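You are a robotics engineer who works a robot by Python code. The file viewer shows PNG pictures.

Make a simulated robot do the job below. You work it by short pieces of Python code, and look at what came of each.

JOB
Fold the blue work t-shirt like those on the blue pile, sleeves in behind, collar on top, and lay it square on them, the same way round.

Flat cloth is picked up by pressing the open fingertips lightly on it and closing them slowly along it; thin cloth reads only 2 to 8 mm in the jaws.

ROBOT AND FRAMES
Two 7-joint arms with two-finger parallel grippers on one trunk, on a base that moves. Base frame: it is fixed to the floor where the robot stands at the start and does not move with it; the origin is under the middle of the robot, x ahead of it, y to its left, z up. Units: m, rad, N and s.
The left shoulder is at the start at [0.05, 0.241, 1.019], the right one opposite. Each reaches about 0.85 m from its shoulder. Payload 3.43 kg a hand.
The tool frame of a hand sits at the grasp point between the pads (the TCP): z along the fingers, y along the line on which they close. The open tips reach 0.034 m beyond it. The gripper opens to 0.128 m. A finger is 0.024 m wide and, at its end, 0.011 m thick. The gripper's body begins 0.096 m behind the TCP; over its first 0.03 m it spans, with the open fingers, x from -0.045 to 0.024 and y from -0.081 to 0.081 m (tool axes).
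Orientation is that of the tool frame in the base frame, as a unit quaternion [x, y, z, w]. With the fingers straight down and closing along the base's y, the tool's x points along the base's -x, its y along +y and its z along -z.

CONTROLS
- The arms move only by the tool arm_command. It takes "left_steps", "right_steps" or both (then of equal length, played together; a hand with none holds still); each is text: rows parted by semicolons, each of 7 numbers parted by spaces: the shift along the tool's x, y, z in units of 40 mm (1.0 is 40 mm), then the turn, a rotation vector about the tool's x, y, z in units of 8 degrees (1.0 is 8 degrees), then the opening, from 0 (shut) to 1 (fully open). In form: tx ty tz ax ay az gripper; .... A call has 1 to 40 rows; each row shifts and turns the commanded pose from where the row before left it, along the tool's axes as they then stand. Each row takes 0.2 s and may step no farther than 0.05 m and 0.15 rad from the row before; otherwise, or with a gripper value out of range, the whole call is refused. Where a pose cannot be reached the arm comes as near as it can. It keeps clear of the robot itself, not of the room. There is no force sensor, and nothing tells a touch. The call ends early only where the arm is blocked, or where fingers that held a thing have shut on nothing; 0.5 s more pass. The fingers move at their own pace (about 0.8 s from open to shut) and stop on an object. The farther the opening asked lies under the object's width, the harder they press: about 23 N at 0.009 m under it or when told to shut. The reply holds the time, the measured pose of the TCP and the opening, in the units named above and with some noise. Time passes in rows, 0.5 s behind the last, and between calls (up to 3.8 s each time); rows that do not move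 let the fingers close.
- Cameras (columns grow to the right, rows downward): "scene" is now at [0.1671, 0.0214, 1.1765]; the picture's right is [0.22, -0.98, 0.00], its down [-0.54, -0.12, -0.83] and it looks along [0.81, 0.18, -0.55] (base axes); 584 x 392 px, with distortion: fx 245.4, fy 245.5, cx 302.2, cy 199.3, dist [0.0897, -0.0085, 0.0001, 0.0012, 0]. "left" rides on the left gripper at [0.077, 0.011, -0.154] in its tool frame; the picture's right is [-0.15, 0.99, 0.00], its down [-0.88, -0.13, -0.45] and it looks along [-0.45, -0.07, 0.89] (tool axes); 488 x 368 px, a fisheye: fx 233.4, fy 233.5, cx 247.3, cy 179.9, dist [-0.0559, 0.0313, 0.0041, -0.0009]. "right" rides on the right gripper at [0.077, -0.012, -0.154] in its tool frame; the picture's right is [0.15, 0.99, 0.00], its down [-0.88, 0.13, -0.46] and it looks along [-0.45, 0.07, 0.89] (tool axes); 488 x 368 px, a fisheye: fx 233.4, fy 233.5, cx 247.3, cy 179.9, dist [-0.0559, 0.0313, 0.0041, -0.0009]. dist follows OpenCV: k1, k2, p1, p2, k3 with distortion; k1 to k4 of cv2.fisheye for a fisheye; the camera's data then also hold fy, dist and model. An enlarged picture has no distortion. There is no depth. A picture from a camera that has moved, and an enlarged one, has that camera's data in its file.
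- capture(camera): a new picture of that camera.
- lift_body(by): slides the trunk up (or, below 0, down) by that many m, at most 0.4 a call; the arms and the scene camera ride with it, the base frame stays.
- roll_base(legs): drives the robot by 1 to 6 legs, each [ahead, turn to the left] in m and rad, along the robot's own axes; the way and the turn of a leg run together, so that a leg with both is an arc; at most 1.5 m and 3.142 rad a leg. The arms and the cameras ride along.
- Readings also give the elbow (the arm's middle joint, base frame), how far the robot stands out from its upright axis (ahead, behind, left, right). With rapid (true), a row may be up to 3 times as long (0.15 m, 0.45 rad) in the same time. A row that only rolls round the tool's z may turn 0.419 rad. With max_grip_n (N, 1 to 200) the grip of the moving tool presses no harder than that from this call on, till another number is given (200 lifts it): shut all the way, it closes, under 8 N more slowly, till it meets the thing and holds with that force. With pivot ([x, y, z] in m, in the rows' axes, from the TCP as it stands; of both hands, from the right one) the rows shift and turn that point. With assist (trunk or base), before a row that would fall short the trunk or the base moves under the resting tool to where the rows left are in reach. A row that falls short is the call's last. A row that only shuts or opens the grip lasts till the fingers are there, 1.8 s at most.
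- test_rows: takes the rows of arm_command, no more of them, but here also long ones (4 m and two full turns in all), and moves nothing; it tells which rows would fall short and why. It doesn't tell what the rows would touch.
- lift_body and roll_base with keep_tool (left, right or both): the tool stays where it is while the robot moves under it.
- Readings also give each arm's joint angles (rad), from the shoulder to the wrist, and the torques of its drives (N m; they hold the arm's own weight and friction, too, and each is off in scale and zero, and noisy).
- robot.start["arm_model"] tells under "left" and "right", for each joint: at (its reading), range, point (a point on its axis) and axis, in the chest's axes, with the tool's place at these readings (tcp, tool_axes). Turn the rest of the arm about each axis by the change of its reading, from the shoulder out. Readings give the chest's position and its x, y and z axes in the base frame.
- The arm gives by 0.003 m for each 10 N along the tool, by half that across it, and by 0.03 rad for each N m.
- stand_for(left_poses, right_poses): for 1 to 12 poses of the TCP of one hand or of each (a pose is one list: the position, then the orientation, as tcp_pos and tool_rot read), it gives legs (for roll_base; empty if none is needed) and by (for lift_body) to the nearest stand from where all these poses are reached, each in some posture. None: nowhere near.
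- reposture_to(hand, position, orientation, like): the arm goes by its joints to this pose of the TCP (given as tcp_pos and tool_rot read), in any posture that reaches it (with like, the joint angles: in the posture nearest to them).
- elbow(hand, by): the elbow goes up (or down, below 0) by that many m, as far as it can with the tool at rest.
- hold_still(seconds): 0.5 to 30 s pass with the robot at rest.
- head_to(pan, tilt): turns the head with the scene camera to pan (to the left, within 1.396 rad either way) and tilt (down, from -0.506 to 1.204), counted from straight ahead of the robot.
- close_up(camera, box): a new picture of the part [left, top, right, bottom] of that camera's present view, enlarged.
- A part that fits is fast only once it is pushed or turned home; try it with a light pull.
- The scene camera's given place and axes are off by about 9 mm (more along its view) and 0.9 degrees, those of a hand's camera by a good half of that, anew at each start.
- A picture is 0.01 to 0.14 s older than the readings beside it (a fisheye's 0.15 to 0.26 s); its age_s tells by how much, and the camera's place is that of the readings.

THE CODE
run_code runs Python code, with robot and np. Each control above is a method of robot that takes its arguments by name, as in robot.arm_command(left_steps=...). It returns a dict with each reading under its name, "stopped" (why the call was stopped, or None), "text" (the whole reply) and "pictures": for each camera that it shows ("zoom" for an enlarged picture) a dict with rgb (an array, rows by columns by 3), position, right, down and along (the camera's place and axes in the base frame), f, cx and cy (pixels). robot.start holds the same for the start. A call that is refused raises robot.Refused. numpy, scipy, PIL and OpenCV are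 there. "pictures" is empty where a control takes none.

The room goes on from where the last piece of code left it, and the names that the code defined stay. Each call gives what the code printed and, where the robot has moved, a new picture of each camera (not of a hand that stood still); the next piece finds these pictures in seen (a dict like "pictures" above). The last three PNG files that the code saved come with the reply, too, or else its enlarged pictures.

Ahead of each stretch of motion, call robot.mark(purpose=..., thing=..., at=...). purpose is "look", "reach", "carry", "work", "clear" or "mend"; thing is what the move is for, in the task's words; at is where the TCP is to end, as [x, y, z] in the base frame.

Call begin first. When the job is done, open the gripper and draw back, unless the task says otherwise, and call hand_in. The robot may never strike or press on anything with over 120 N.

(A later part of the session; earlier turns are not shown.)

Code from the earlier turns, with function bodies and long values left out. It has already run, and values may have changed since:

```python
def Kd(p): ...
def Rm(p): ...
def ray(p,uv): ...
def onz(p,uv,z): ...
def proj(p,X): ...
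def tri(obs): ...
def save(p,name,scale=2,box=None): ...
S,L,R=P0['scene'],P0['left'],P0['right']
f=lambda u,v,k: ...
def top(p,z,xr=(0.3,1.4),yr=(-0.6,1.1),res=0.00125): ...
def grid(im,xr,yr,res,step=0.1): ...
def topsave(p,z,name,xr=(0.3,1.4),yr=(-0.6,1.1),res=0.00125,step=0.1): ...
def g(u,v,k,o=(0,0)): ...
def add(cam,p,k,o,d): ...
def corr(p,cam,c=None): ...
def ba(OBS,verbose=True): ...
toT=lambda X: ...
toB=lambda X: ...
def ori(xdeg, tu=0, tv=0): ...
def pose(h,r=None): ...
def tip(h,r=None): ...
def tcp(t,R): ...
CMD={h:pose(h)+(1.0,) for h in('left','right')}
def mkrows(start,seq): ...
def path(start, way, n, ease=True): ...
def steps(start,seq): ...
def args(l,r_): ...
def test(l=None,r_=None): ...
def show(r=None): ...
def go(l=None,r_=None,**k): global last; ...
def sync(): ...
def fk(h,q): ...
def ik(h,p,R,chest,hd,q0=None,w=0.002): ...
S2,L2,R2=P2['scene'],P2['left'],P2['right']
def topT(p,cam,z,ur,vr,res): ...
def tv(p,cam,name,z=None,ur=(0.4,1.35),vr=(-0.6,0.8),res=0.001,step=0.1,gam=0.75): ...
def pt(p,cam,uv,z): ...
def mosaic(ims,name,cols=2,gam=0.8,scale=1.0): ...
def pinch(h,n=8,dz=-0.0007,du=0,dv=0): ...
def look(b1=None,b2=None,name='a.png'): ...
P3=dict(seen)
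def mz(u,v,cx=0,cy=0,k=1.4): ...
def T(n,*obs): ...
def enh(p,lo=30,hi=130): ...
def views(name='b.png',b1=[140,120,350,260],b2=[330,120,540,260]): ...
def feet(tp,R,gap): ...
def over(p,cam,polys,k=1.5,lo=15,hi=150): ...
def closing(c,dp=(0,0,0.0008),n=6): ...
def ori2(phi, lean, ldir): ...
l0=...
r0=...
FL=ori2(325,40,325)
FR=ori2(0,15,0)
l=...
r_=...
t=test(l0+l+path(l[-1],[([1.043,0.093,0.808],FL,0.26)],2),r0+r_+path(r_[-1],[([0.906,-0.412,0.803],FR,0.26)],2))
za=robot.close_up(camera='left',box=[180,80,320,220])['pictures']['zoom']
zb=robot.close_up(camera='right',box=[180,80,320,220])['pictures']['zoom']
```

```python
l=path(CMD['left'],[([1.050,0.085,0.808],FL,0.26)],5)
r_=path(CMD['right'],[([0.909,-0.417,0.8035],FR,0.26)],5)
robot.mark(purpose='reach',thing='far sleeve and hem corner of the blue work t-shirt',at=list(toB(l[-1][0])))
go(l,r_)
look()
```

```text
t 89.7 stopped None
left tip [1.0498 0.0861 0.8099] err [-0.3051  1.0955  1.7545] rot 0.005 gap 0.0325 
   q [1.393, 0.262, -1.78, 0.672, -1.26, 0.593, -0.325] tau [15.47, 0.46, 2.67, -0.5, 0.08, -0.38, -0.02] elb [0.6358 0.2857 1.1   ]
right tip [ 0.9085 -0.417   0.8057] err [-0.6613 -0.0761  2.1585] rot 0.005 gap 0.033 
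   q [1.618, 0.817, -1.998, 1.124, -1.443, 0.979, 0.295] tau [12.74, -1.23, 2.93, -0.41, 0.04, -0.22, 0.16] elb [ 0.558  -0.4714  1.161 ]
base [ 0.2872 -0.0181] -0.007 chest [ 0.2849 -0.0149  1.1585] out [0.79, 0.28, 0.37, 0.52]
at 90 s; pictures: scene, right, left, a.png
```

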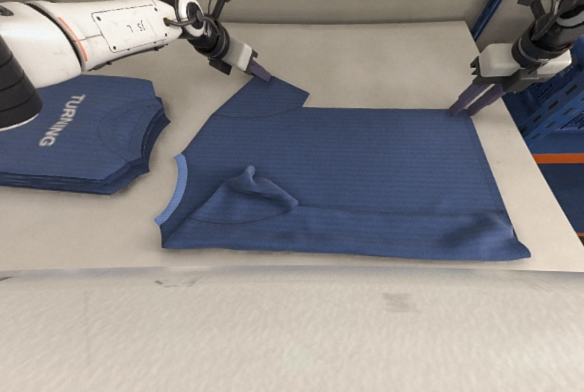

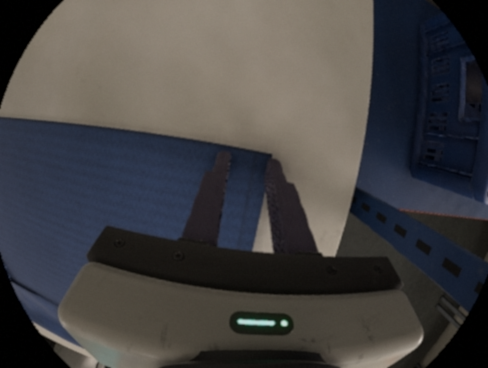

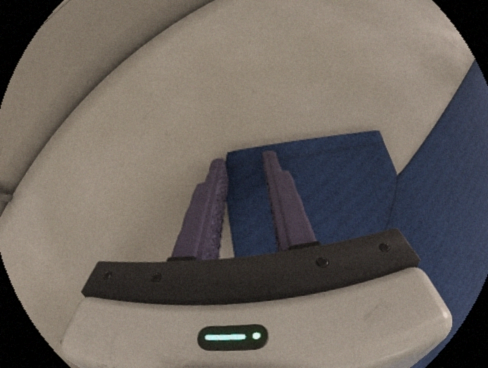

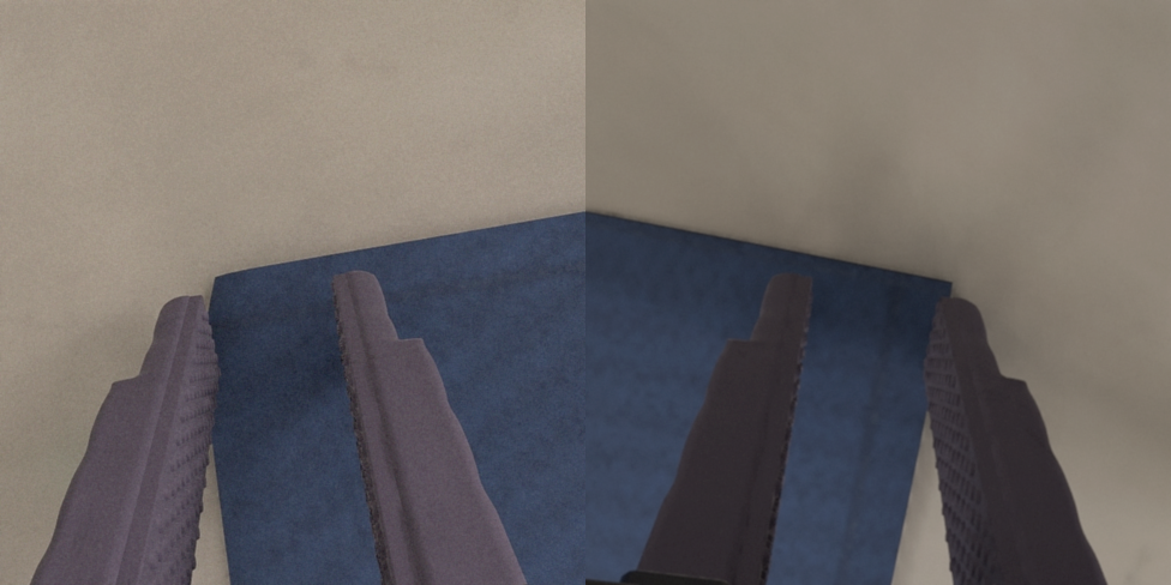

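```python
def gather(c,dp,n=5,frac=1.0):
    p,R,g0=c;gs=list(np.linspace(g0,0.0,n+1)[1:])+[0,0]
    gs=[x if x>0.09 else 0 for x in gs]
    m=len(gs)
    return [(p+np.array(dp)*min(1,(i+0.6)/(m-1.4)),R,x) for i,x in enumerate(gs)]
l=gather(CMD['left'],np.array([-0.574,-0.819,0])*0.013)
r_=gather(CMD['right'],np.array([0,0.013,0]))
go(l,r_)
look([220,50,320,120],[420,70,520,140])
```

```text
t 91.3 stopped None
left tip [1.0431 0.0757 0.81  ] err [0.34   1.2979 1.8545] rot 0.008 gap 0.005 
   q [1.41, 0.274, -1.822, 0.742, -1.299, 0.564, -0.234] tau [14.74, -0.14, 2.63, 0.17, 0.18, -0.15, -0.04] elb [0.6367 0.2886 1.105 ]
right tip [ 0.9084 -0.4047  0.8054] err [-0.748  -0.5844  1.8585] rot 0.007 gap 0.0019 
   q [1.625, 0.805, -2.004, 1.155, -1.466, 0.976, 0.342] tau [13.05, -0.27, 2.71, -0.41, 0.08, -0.31, 0.17] elb [ 0.5608 -0.4691  1.162 ]
base [ 0.2872 -0.0181] -0.007 chest [ 0.2849 -0.0149  1.1585] out [0.77, 0.28, 0.37, 0.52]
at 91 s; pictures: scene, right, left, a.png
```

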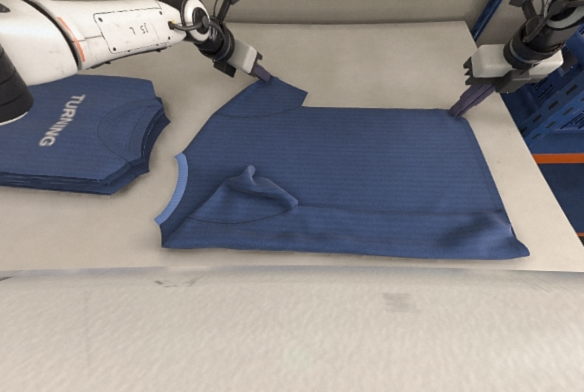

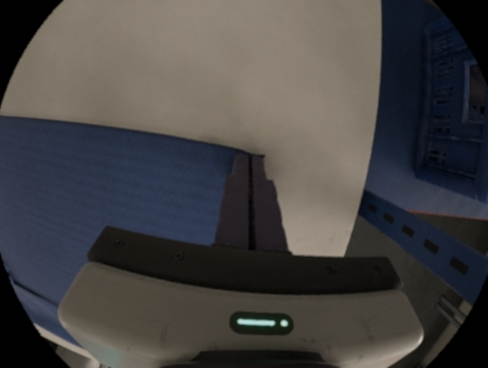

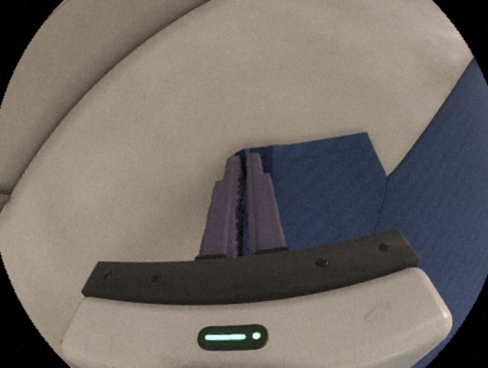

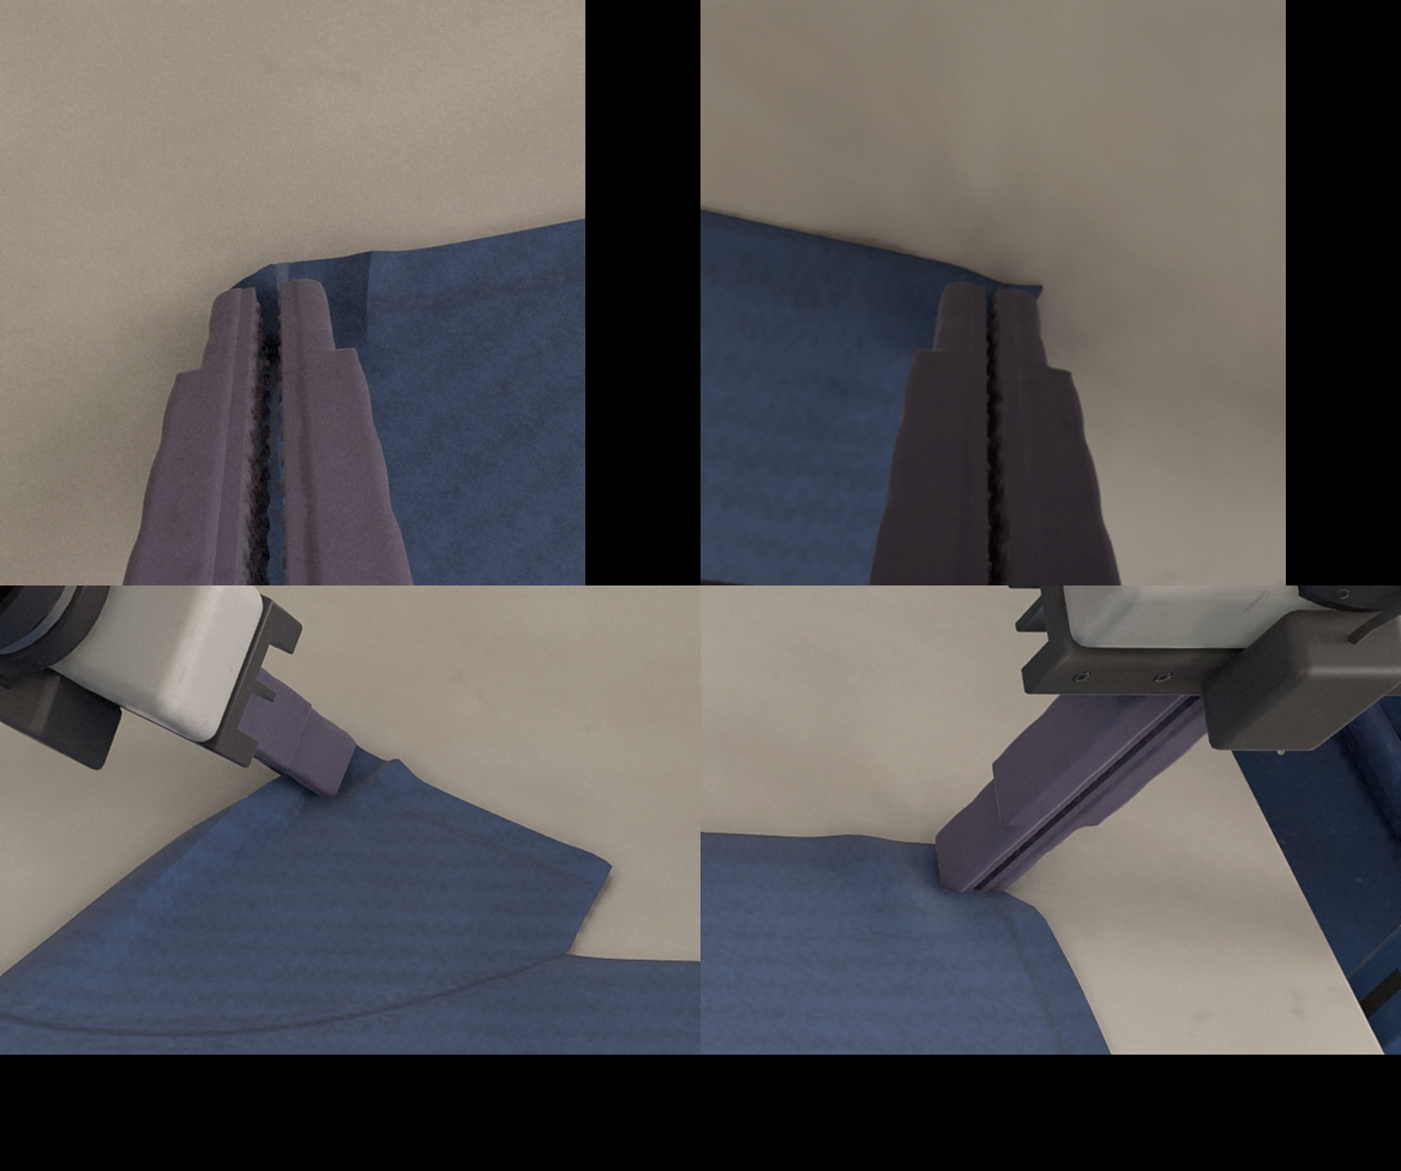

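```python
P7=dict(seen)
def plane(p,cam,a,b):
    q=corr(p,cam);d=ray(q,[a,b]);n=np.cross(d[0],d[1]);n/=np.linalg.norm(n);return n,q['position']
def vline(obs):
    A=[];b=[]
    for p,cam,uv in obs:
        q=corr(p,cam);d=toT(ray(q,uv)[0]);o=toT(q['position']);n=np.array([-d[1],d[0]]);n/=np.linalg.norm(n);A.append(n);b.append(n@o[:2])
    x=np.linalg.lstsq(np.array(A),np.array(b),rcond=None)[0];return x,np.array(A)@x-b
print(vline([(S,'scene',g(1150,400,2.5)),(S2,'scene',g(1690,190,3)),(P3['scene'],'scene',(520,140)),(P7['right'],'right',(432,252))]))
save(enh(P7['right'],0,160),'a.png',2)
```

```text
(array([ 0.8698, -0.5863]), array([ 0.0083, -0.012 ,  0.0036,  0.0004]))
at 91 s; pictures: a.png
```

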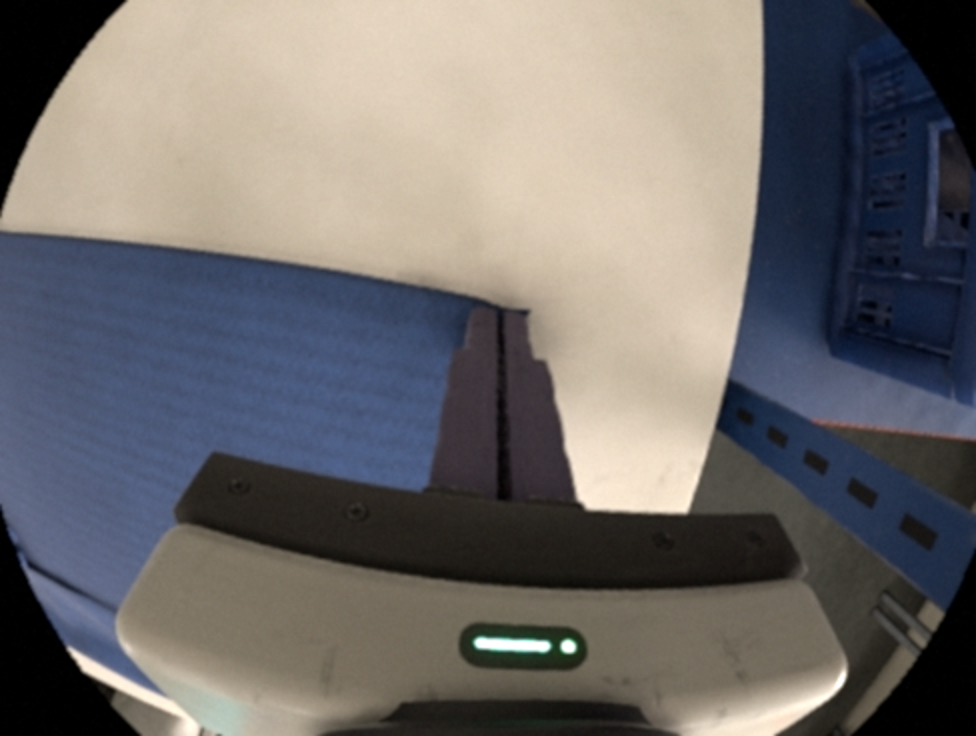

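```python
wl=[([1.005,0.077,0.90],ori(305,28,-26),0,1),([0.93,0.080,0.968],ori(285,18,-32),0,2),([0.835,0.083,0.988],ori(265,12,-33),0,3),([0.745,0.086,0.955],ori(245,12,-30),0,4),([0.685,0.088,0.895],ori(228,14,-25),0,5),([0.662,0.089,0.838],ori(215,14,-20),0,6)]
wr=[([0.893,-0.406,0.848],ori(30,17,8),0,1),([0.864,-0.407,0.878],ori(60,18,15),0,2),([0.825,-0.407,0.888],ori(90,16,18),0,3),([0.788,-0.406,0.876],ori(120,10,20),0,4),([0.764,-0.405,0.85],ori(150,4,22),0,5),([0.757,-0.404,0.822],ori(180,0,24),0,6)]
l=path(CMD['left'],wl,30);r_=path(CMD['right'],wr,30)
t=test(l,r_)
if 'every row' in t['text']:
    robot.mark(purpose='work',thing='fold the far side of the blue work t-shirt in',at=list(toB(l[-1][0])))
    go(l[:8],r_[:8])
    look([200,30,330,130],[410,60,530,150])
```

```text
left 30 [0.022 0.076]
right 30 [0.01  0.111]
every row is in reach
t 93.4 stopped None
left tip [0.9696 0.0796 0.9413] err [-0.318   1.1023 -0.1591] rot 0.005 gap 0.0048 
   q [1.658, 0.538, -1.745, 1.157, -1.21, 0.862, -0.627] tau [15.09, -0.55, 5.53, -0.65, 0.32, -0.5, -0.12] elb [0.6137 0.366  1.18  ]
right tip [ 0.8789 -0.4073  0.8674] err [-0.6266 -0.7757  1.0586] rot 0.007 gap 0.0 
   q [1.663, 1.045, -1.848, 1.318, -1.339, 1.037, -0.595] tau [12.37, -2.06, 4.03, -0.52, 0.24, -0.37, 0.09] elb [ 0.5042 -0.5164  1.17  ]
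base [ 0.2872 -0.0181] -0.007 chest [ 0.2855 -0.015   1.1593] out [0.7, 0.28, 0.45, 0.56]
at 94 s; pictures: scene, right, left, a.png
```

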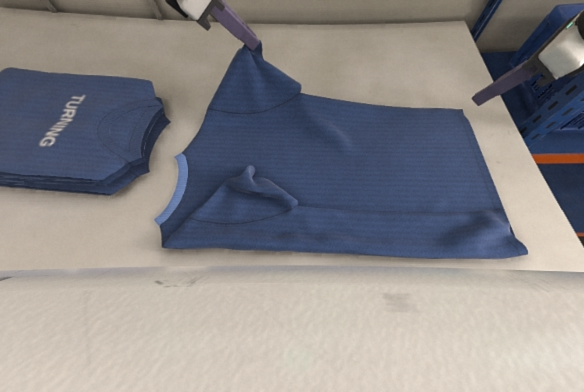

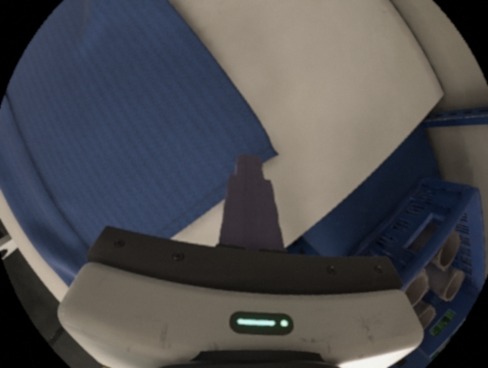

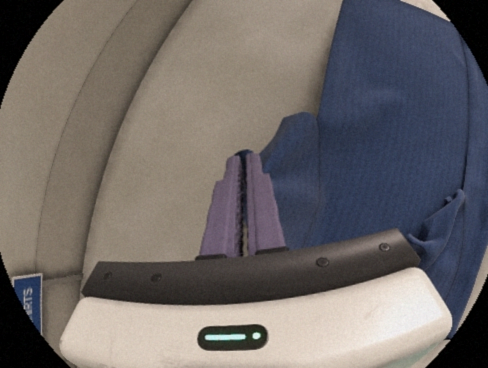

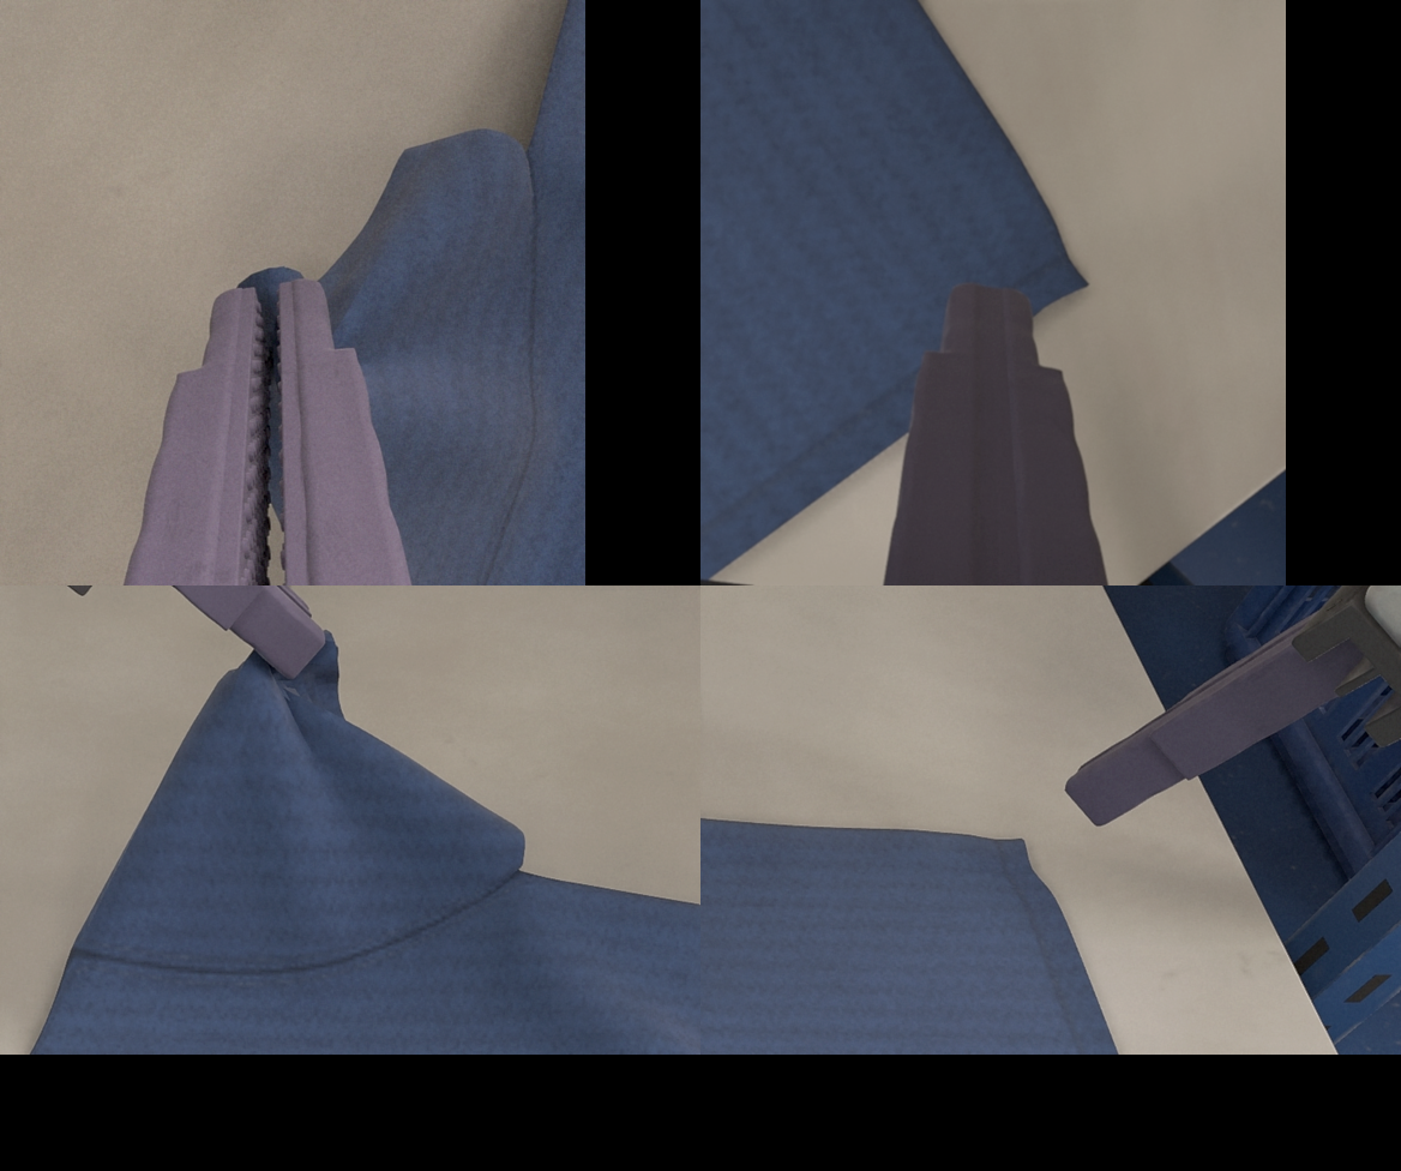

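```python
FR=ori2(10,6,10)
sc=robot.capture(camera='scene')['pictures']['scene']
zb=robot.close_up(camera='scene',box=[410,70,510,150])['pictures']['zoom']
za=robot.close_up(camera='right',box=[180,80,320,220])['pictures']['zoom']
F=feet([0.903,-0.395,0.804],FR,0.046)
mosaic([over(za,'right',F,hi=220),over(zb,'scene',F,hi=220)],'a.png',gam=1)
tv(sc,'scene','c.png',z=0.804,ur=(0.5,1.1),vr=(-0.5,0.35),res=0.0006,step=0.05)
```

```text
at 94 s; pictures: a.png, c.png
```

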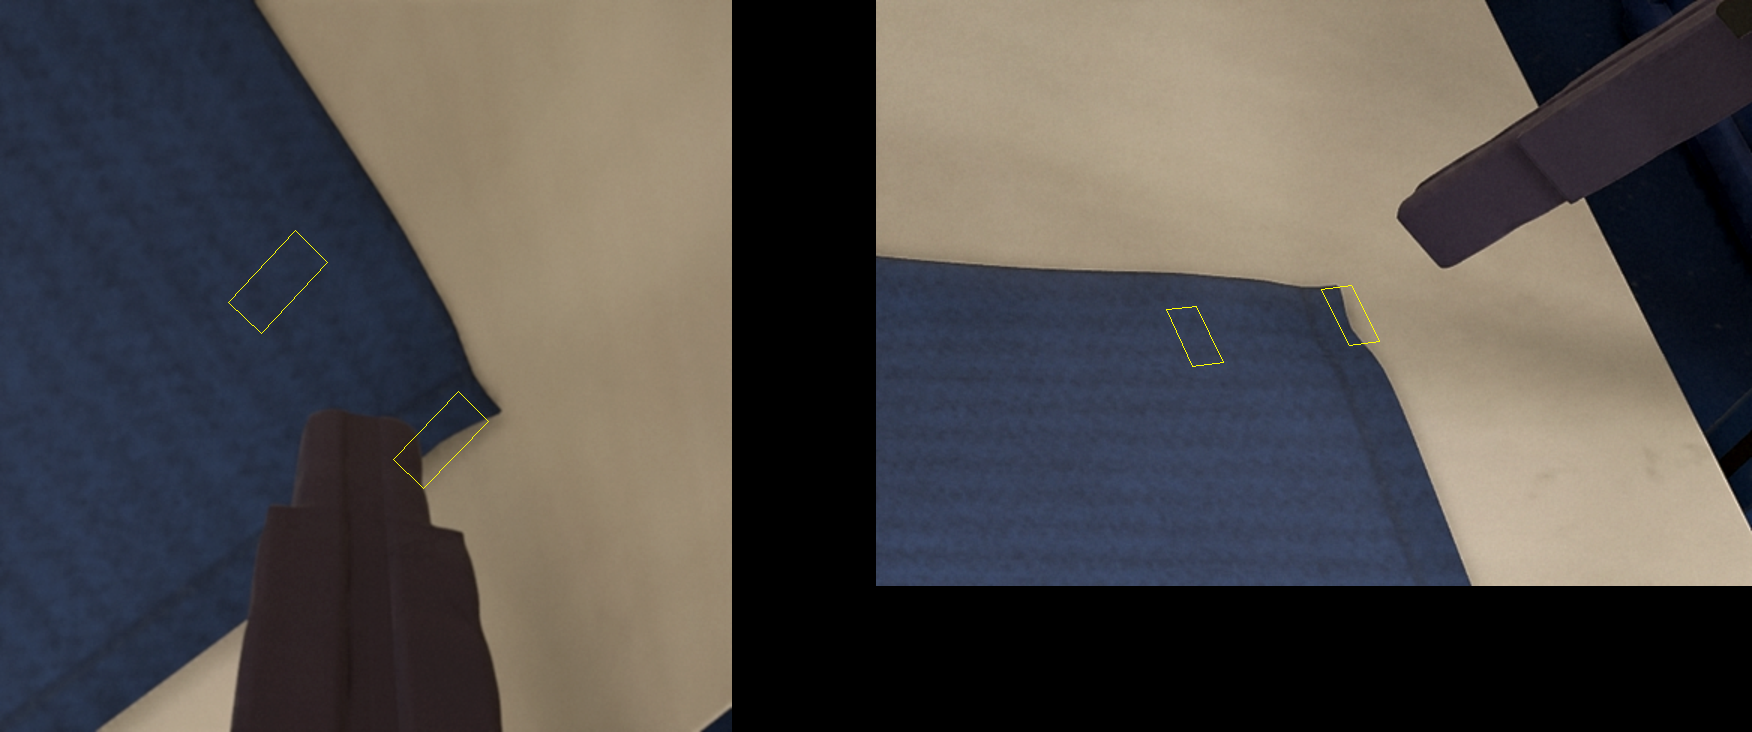

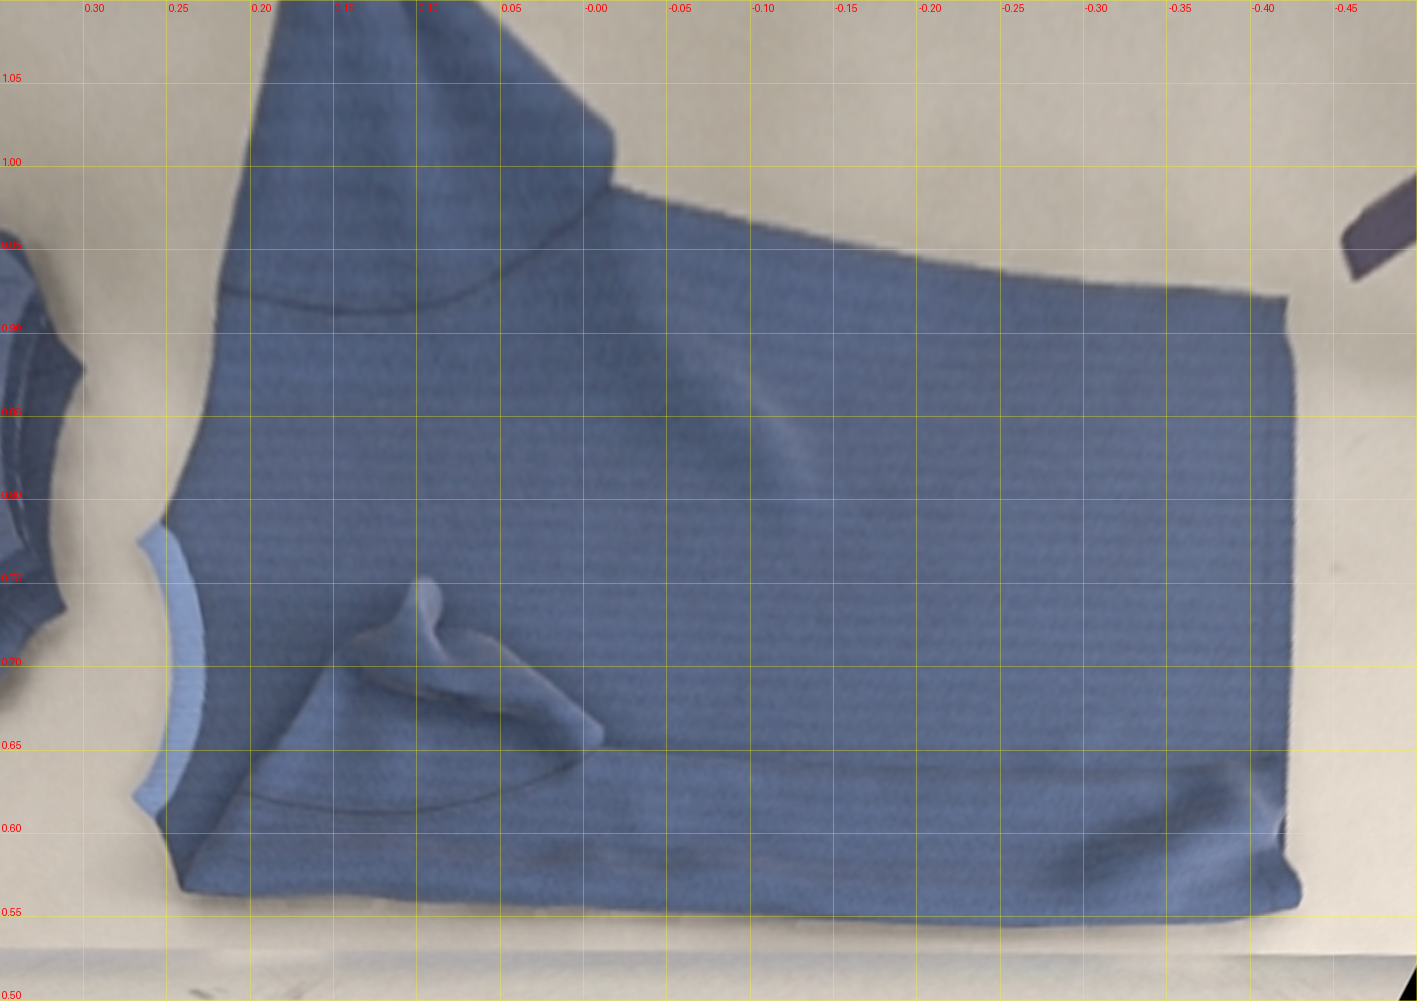

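```python
FR=ori2(6,4,6)
r_=path(CMD['right'],[([0.897,-0.398,0.845],ori(22,9,4),0.36),([0.906,-0.3935,0.818],FR,0.37),([0.906,-0.3935,0.8015],FR,0.37)],9)
t=test(None,r_)
if 'every row' in t['text']:
    robot.mark(purpose='mend',thing='far hem corner of the blue work t-shirt',at=list(toB(r_[-1][0])))
    go(None,r_)
    za=robot.close_up(camera='right',box=[170,100,330,220])['pictures']['zoom']
    go(None,gather(CMD['right'],np.array([0,0.012,-0.0003]),n=9))
    zb=robot.close_up(camera='right',box=[170,100,330,220])['pictures']['zoom']
    zc=robot.close_up(camera='scene',box=[410,70,510,150])['pictures']['zoom']
    mosaic([za,zb,zc],'a.png',cols=3,gam=0.7)
```

```text
right 9 [0.015 0.109]
every row is in reach
t 96.3 stopped None
left tip [0.9694 0.0795 0.9418] err [-0.5387  1.0663  0.2409] rot 0.005 gap 0.0048 
   q [1.656, 0.538, -1.747, 1.157, -1.21, 0.86, -0.625] tau [15.17, 0.13, 5.59, -0.68, 0.25, -0.65, -0.09] elb [0.6137 0.366  1.18  ]
right tip [ 0.9058 -0.3937  0.8035] err [-0.1582 -0.2567  1.9828] rot 0.007 gap 0.046 
   q [1.562, 0.604, -1.955, 0.794, -1.299, 1.222, 0.047] tau [13.77, -0.43, 1.95, -1.03, -0.06, -0.33, 0.13] elb [ 0.5984 -0.4191  1.15  ]
base [ 0.2872 -0.0181] -0.007 chest [ 0.2849 -0.0148  1.1601] out [0.71, 0.28, 0.45, 0.47]
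t 99.9 stopped None
left tip [0.9696 0.0794 0.9415] err [-0.3477  1.0068 -0.0591] rot 0.005 gap 0.0048 
   q [1.656, 0.538, -1.745, 1.155, -1.21, 0.862, -0.627] tau [15.67, 0.17, 5.81, -0.53, 0.21, -0.66, -0.15] elb [0.6137 0.366  1.18  ]
right tip [ 0.9056 -0.3829  0.8035] err [-0.4346 -1.3818  2.2828] rot 0.002 gap 0.0036 
   q [1.567, 0.6, -1.957, 0.827, -1.309, 1.216, 0.077] tau [14.85, -1.3, 2.5, -0.47, 0.14, -0.18, 0.15] elb [ 0.5987 -0.4181  1.152 ]
base [ 0.2872 -0.0181] -0.007 chest [ 0.2852 -0.0149  1.16  ] out [0.71, 0.28, 0.45, 0.47]
at 100 s; pictures: scene, right, a.png
```

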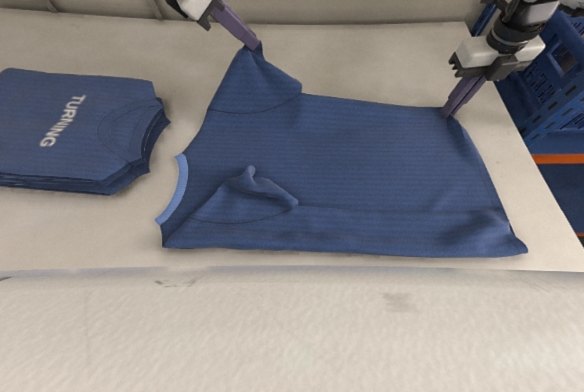

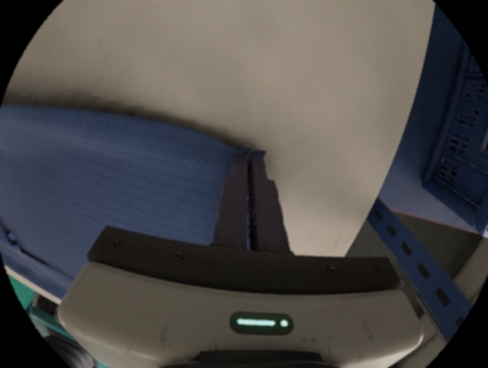

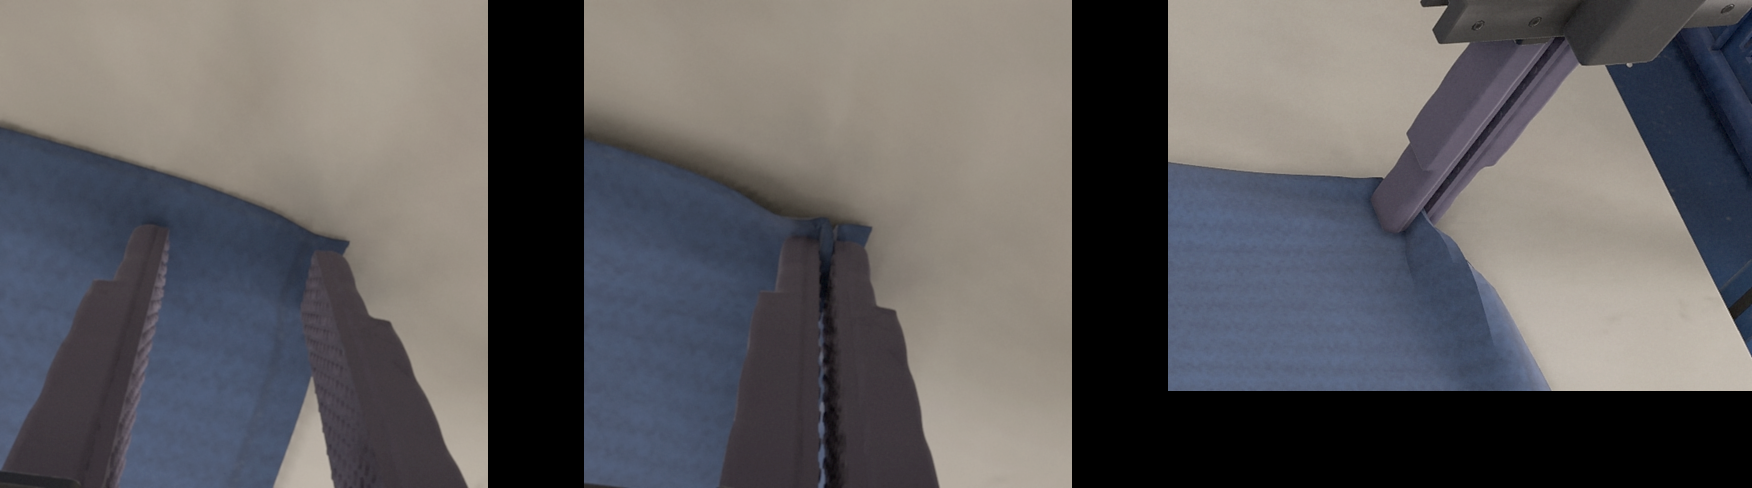

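```python
wl=[([0.93,0.080,0.968],ori(285,18,-32),0,2),([0.835,0.083,0.988],ori(265,12,-33),0,3),([0.745,0.086,0.957],ori(245,12,-30),0,4),([0.688,0.088,0.90],ori(228,14,-25),0,5),([0.662,0.089,0.842],ori(215,14,-20),0,6)]
wr=[([0.866,-0.384,0.876],ori(55,14,14),0,2),([0.825,-0.385,0.889],ori(90,14,18),0,3),([0.788,-0.384,0.877],ori(120,10,20),0,4),([0.765,-0.383,0.852],ori(148,4,22),0,5),([0.757,-0.381,0.823],ori(174,0,24),0,6)]
l=path(CMD['left'],wl,28);r_=path(CMD['right'],wr,28)
t=test(l,r_)
if 'every row' in t['text']:
    robot.mark(purpose='work',thing='fold the far side of the blue work t-shirt in',at=list(toB(l[-1][0])))
    go(l,r_)
    Z=views(b1=[140,100,350,260],b2=[330,100,540,260])
    tv(robot.capture(camera='scene')['pictures']['scene'],'scene','c.png',z=0.809,ur=(0.5,1.0),vr=(-0.5,0.35),res=0.0006,step=0.05)
```

```text
left 28 [0.026 0.081]
right 28 [0.012 0.138]
every row is in reach
t 106.2 stopped None
left tip [0.6627 0.089  0.8419] err [ 0.7644  0.1215 -0.16  ] rot 0.003 gap 0.0034 
   q [1.642, 0.942, -1.943, 2.339, -1.988, 0.941, -1.014] tau [9.12, -0.07, 4.31, 1.4, -0.08, -0.27, -0.06] elb [0.5355 0.4647 1.166 ]
right tip [ 0.7564 -0.381   0.8242] err [-0.7032  0.0904  1.2395] rot 0.004 gap 0.0036 
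   q [1.489, 1.18, -1.744, 1.412, -1.134, 1.248, -2.932] tau [9.97, 1.72, 3.69, 0.58, 0.28, -0.18, 0.15] elb [ 0.4676 -0.5364  1.145 ]
base [ 0.2872 -0.0181] -0.007 chest [ 0.2854 -0.015   1.1596] out [0.52, 0.28, 0.55, 0.58]
at 106 s; pictures: scene, right, left, b.png, c.png
```

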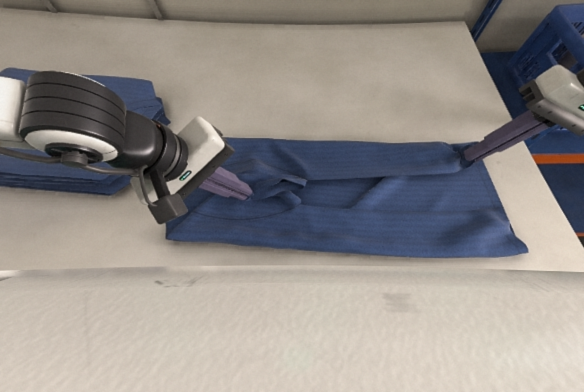

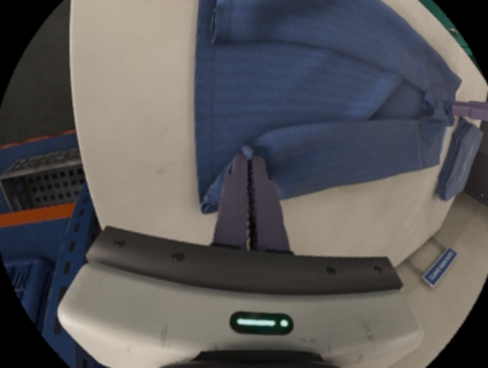

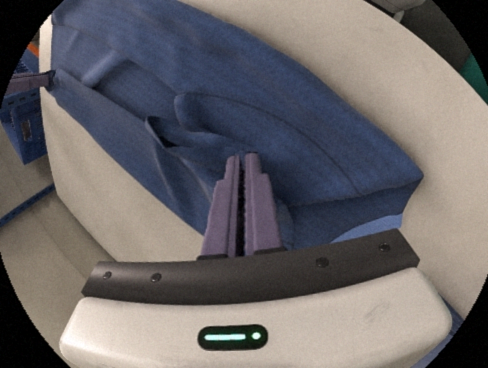

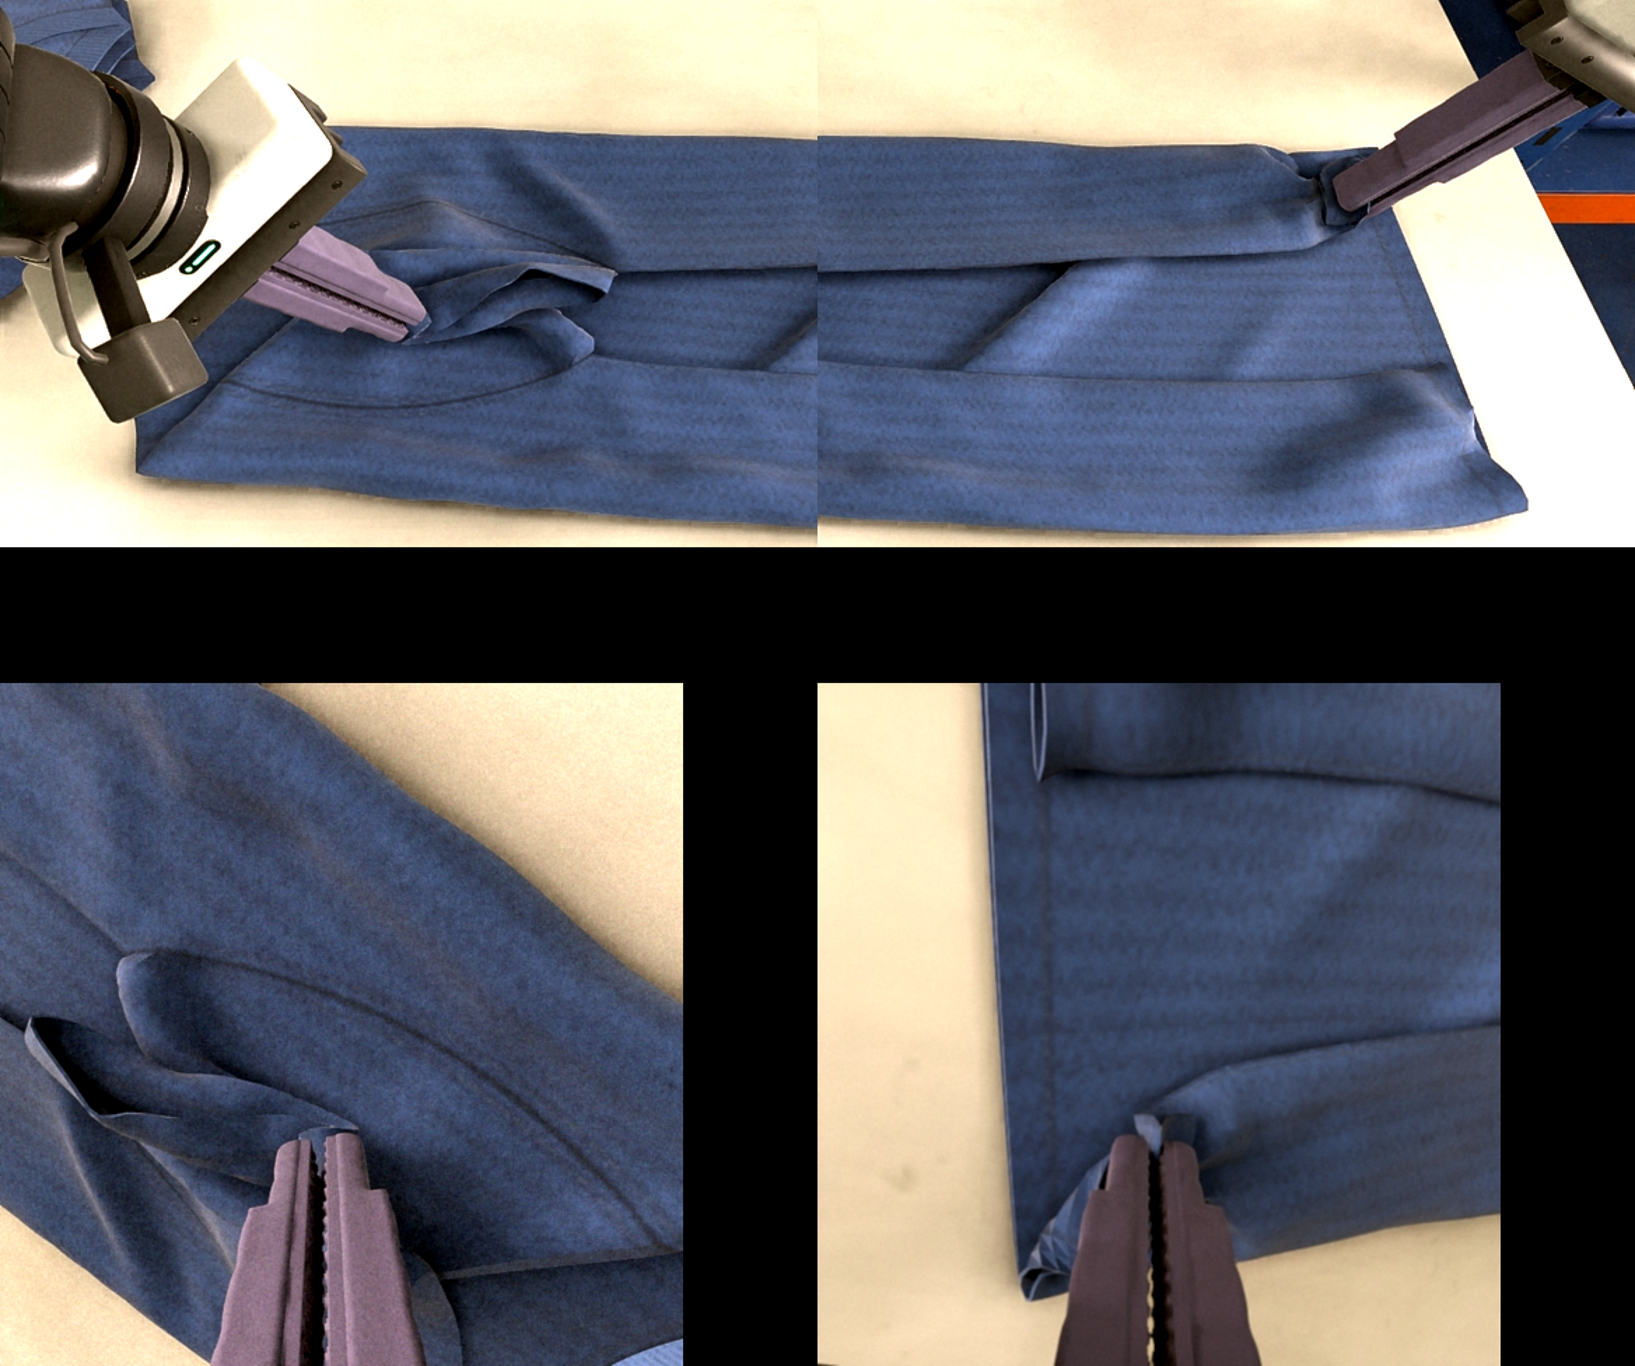

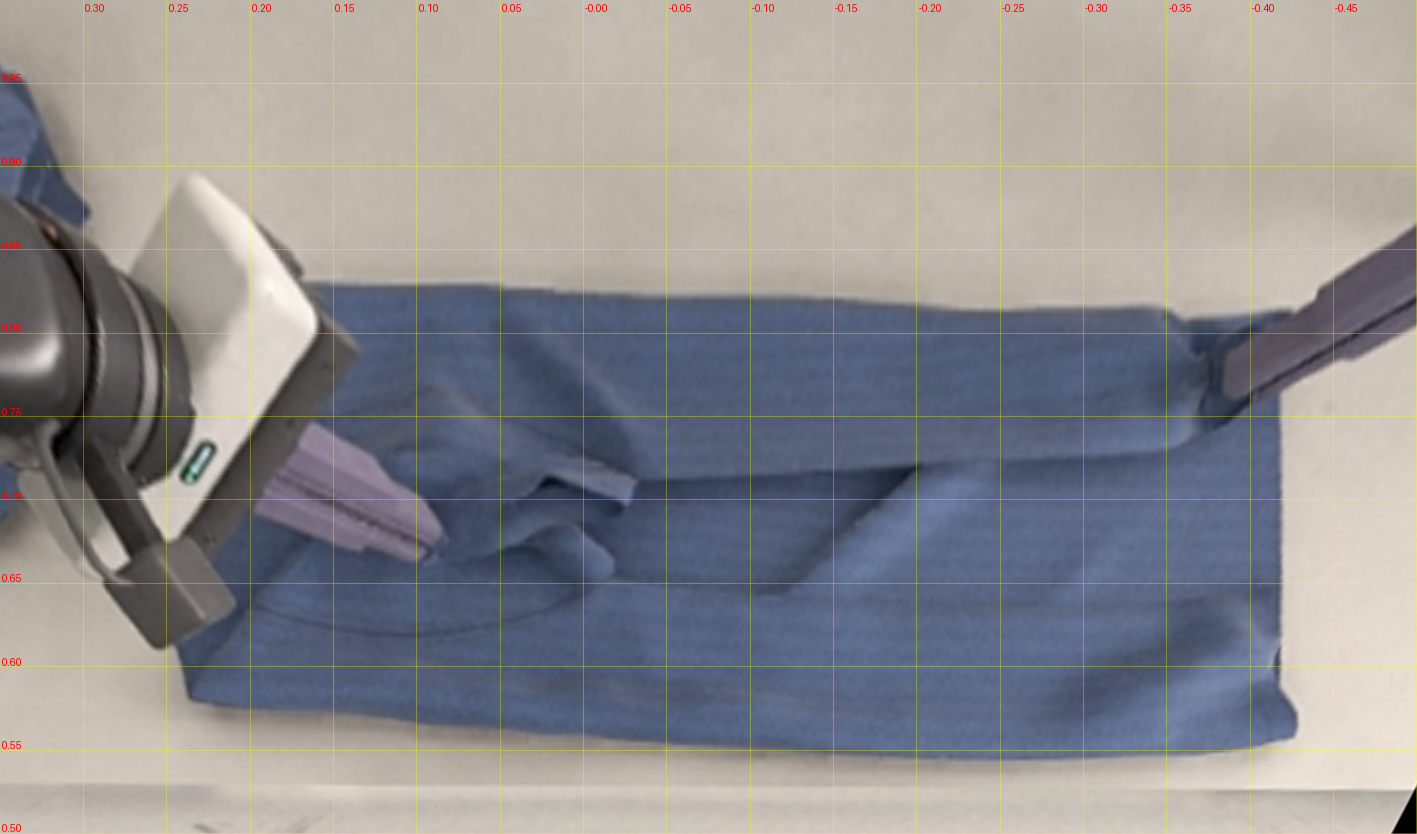

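```python
RLe=CMD['left'][1];RRe=CMD['right'][1]
l=path(CMD['left'],[([0.655,0.096,0.834],RLe,0.0,1),([0.652,0.100,0.834],RLe,0.20,2),([0.646,0.108,0.845],RLe,0.27,3),([0.635,0.125,0.90],ori(222,10,-18),0.30,5)],11,ease=False)
r_=path(CMD['right'],[([0.755,-0.392,0.820],RRe,0.0,1),([0.755,-0.397,0.821],RRe,0.20,2),([0.755,-0.412,0.832],RRe,0.27,3),([0.745,-0.43,0.885],ori(165,0,16),0.30,5)],11,ease=False)
t=test(l,r_)
if 'every row' in t['text']:
    robot.mark(purpose='clear',thing='far flap of the blue work t-shirt',at=list(toB(l[-1][0])))
    go(l,r_)
    Z=views(b1=[140,100,350,260],b2=[330,100,540,260])
    tv(robot.capture(camera='scene')['pictures']['scene'],'scene','c.png',z=0.809,ur=(0.5,1.0),vr=(-0.5,0.35),res=0.0006,step=0.05)
```

```text
left 11 [0.017 0.034]
right 11 [0.017 0.048]
every row is in reach
t 109.1 stopped None
left tip [0.6351 0.1258 0.9001] err [0.1096 0.9613 0.0722] rot 0.006 gap 0.0386 
   q [1.791, 1.105, -1.841, 2.424, -1.658, 1.096, -1.065] tau [7.33, -1.15, 4.11, -0.18, -0.13, -0.38, -0.05] elb [0.4929 0.4926 1.189 ]
right tip [ 0.744  -0.4311  0.8859] err [-0.9646 -1.0896  0.9171] rot 0.002 gap 0.0384 
   q [1.635, 1.257, -1.7, 1.468, -1.271, 1.452, -2.7] tau [8.73, -1.55, 3.9, -0.04, 0.34, -0.03, 0.04] elb [ 0.4469 -0.5457  1.164 ]
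base [ 0.2872 -0.0181] -0.007 chest [ 0.2855 -0.015   1.1596] out [0.51, 0.28, 0.57, 0.59]
at 109 s; pictures: scene, right, left, b.png, c.png
```

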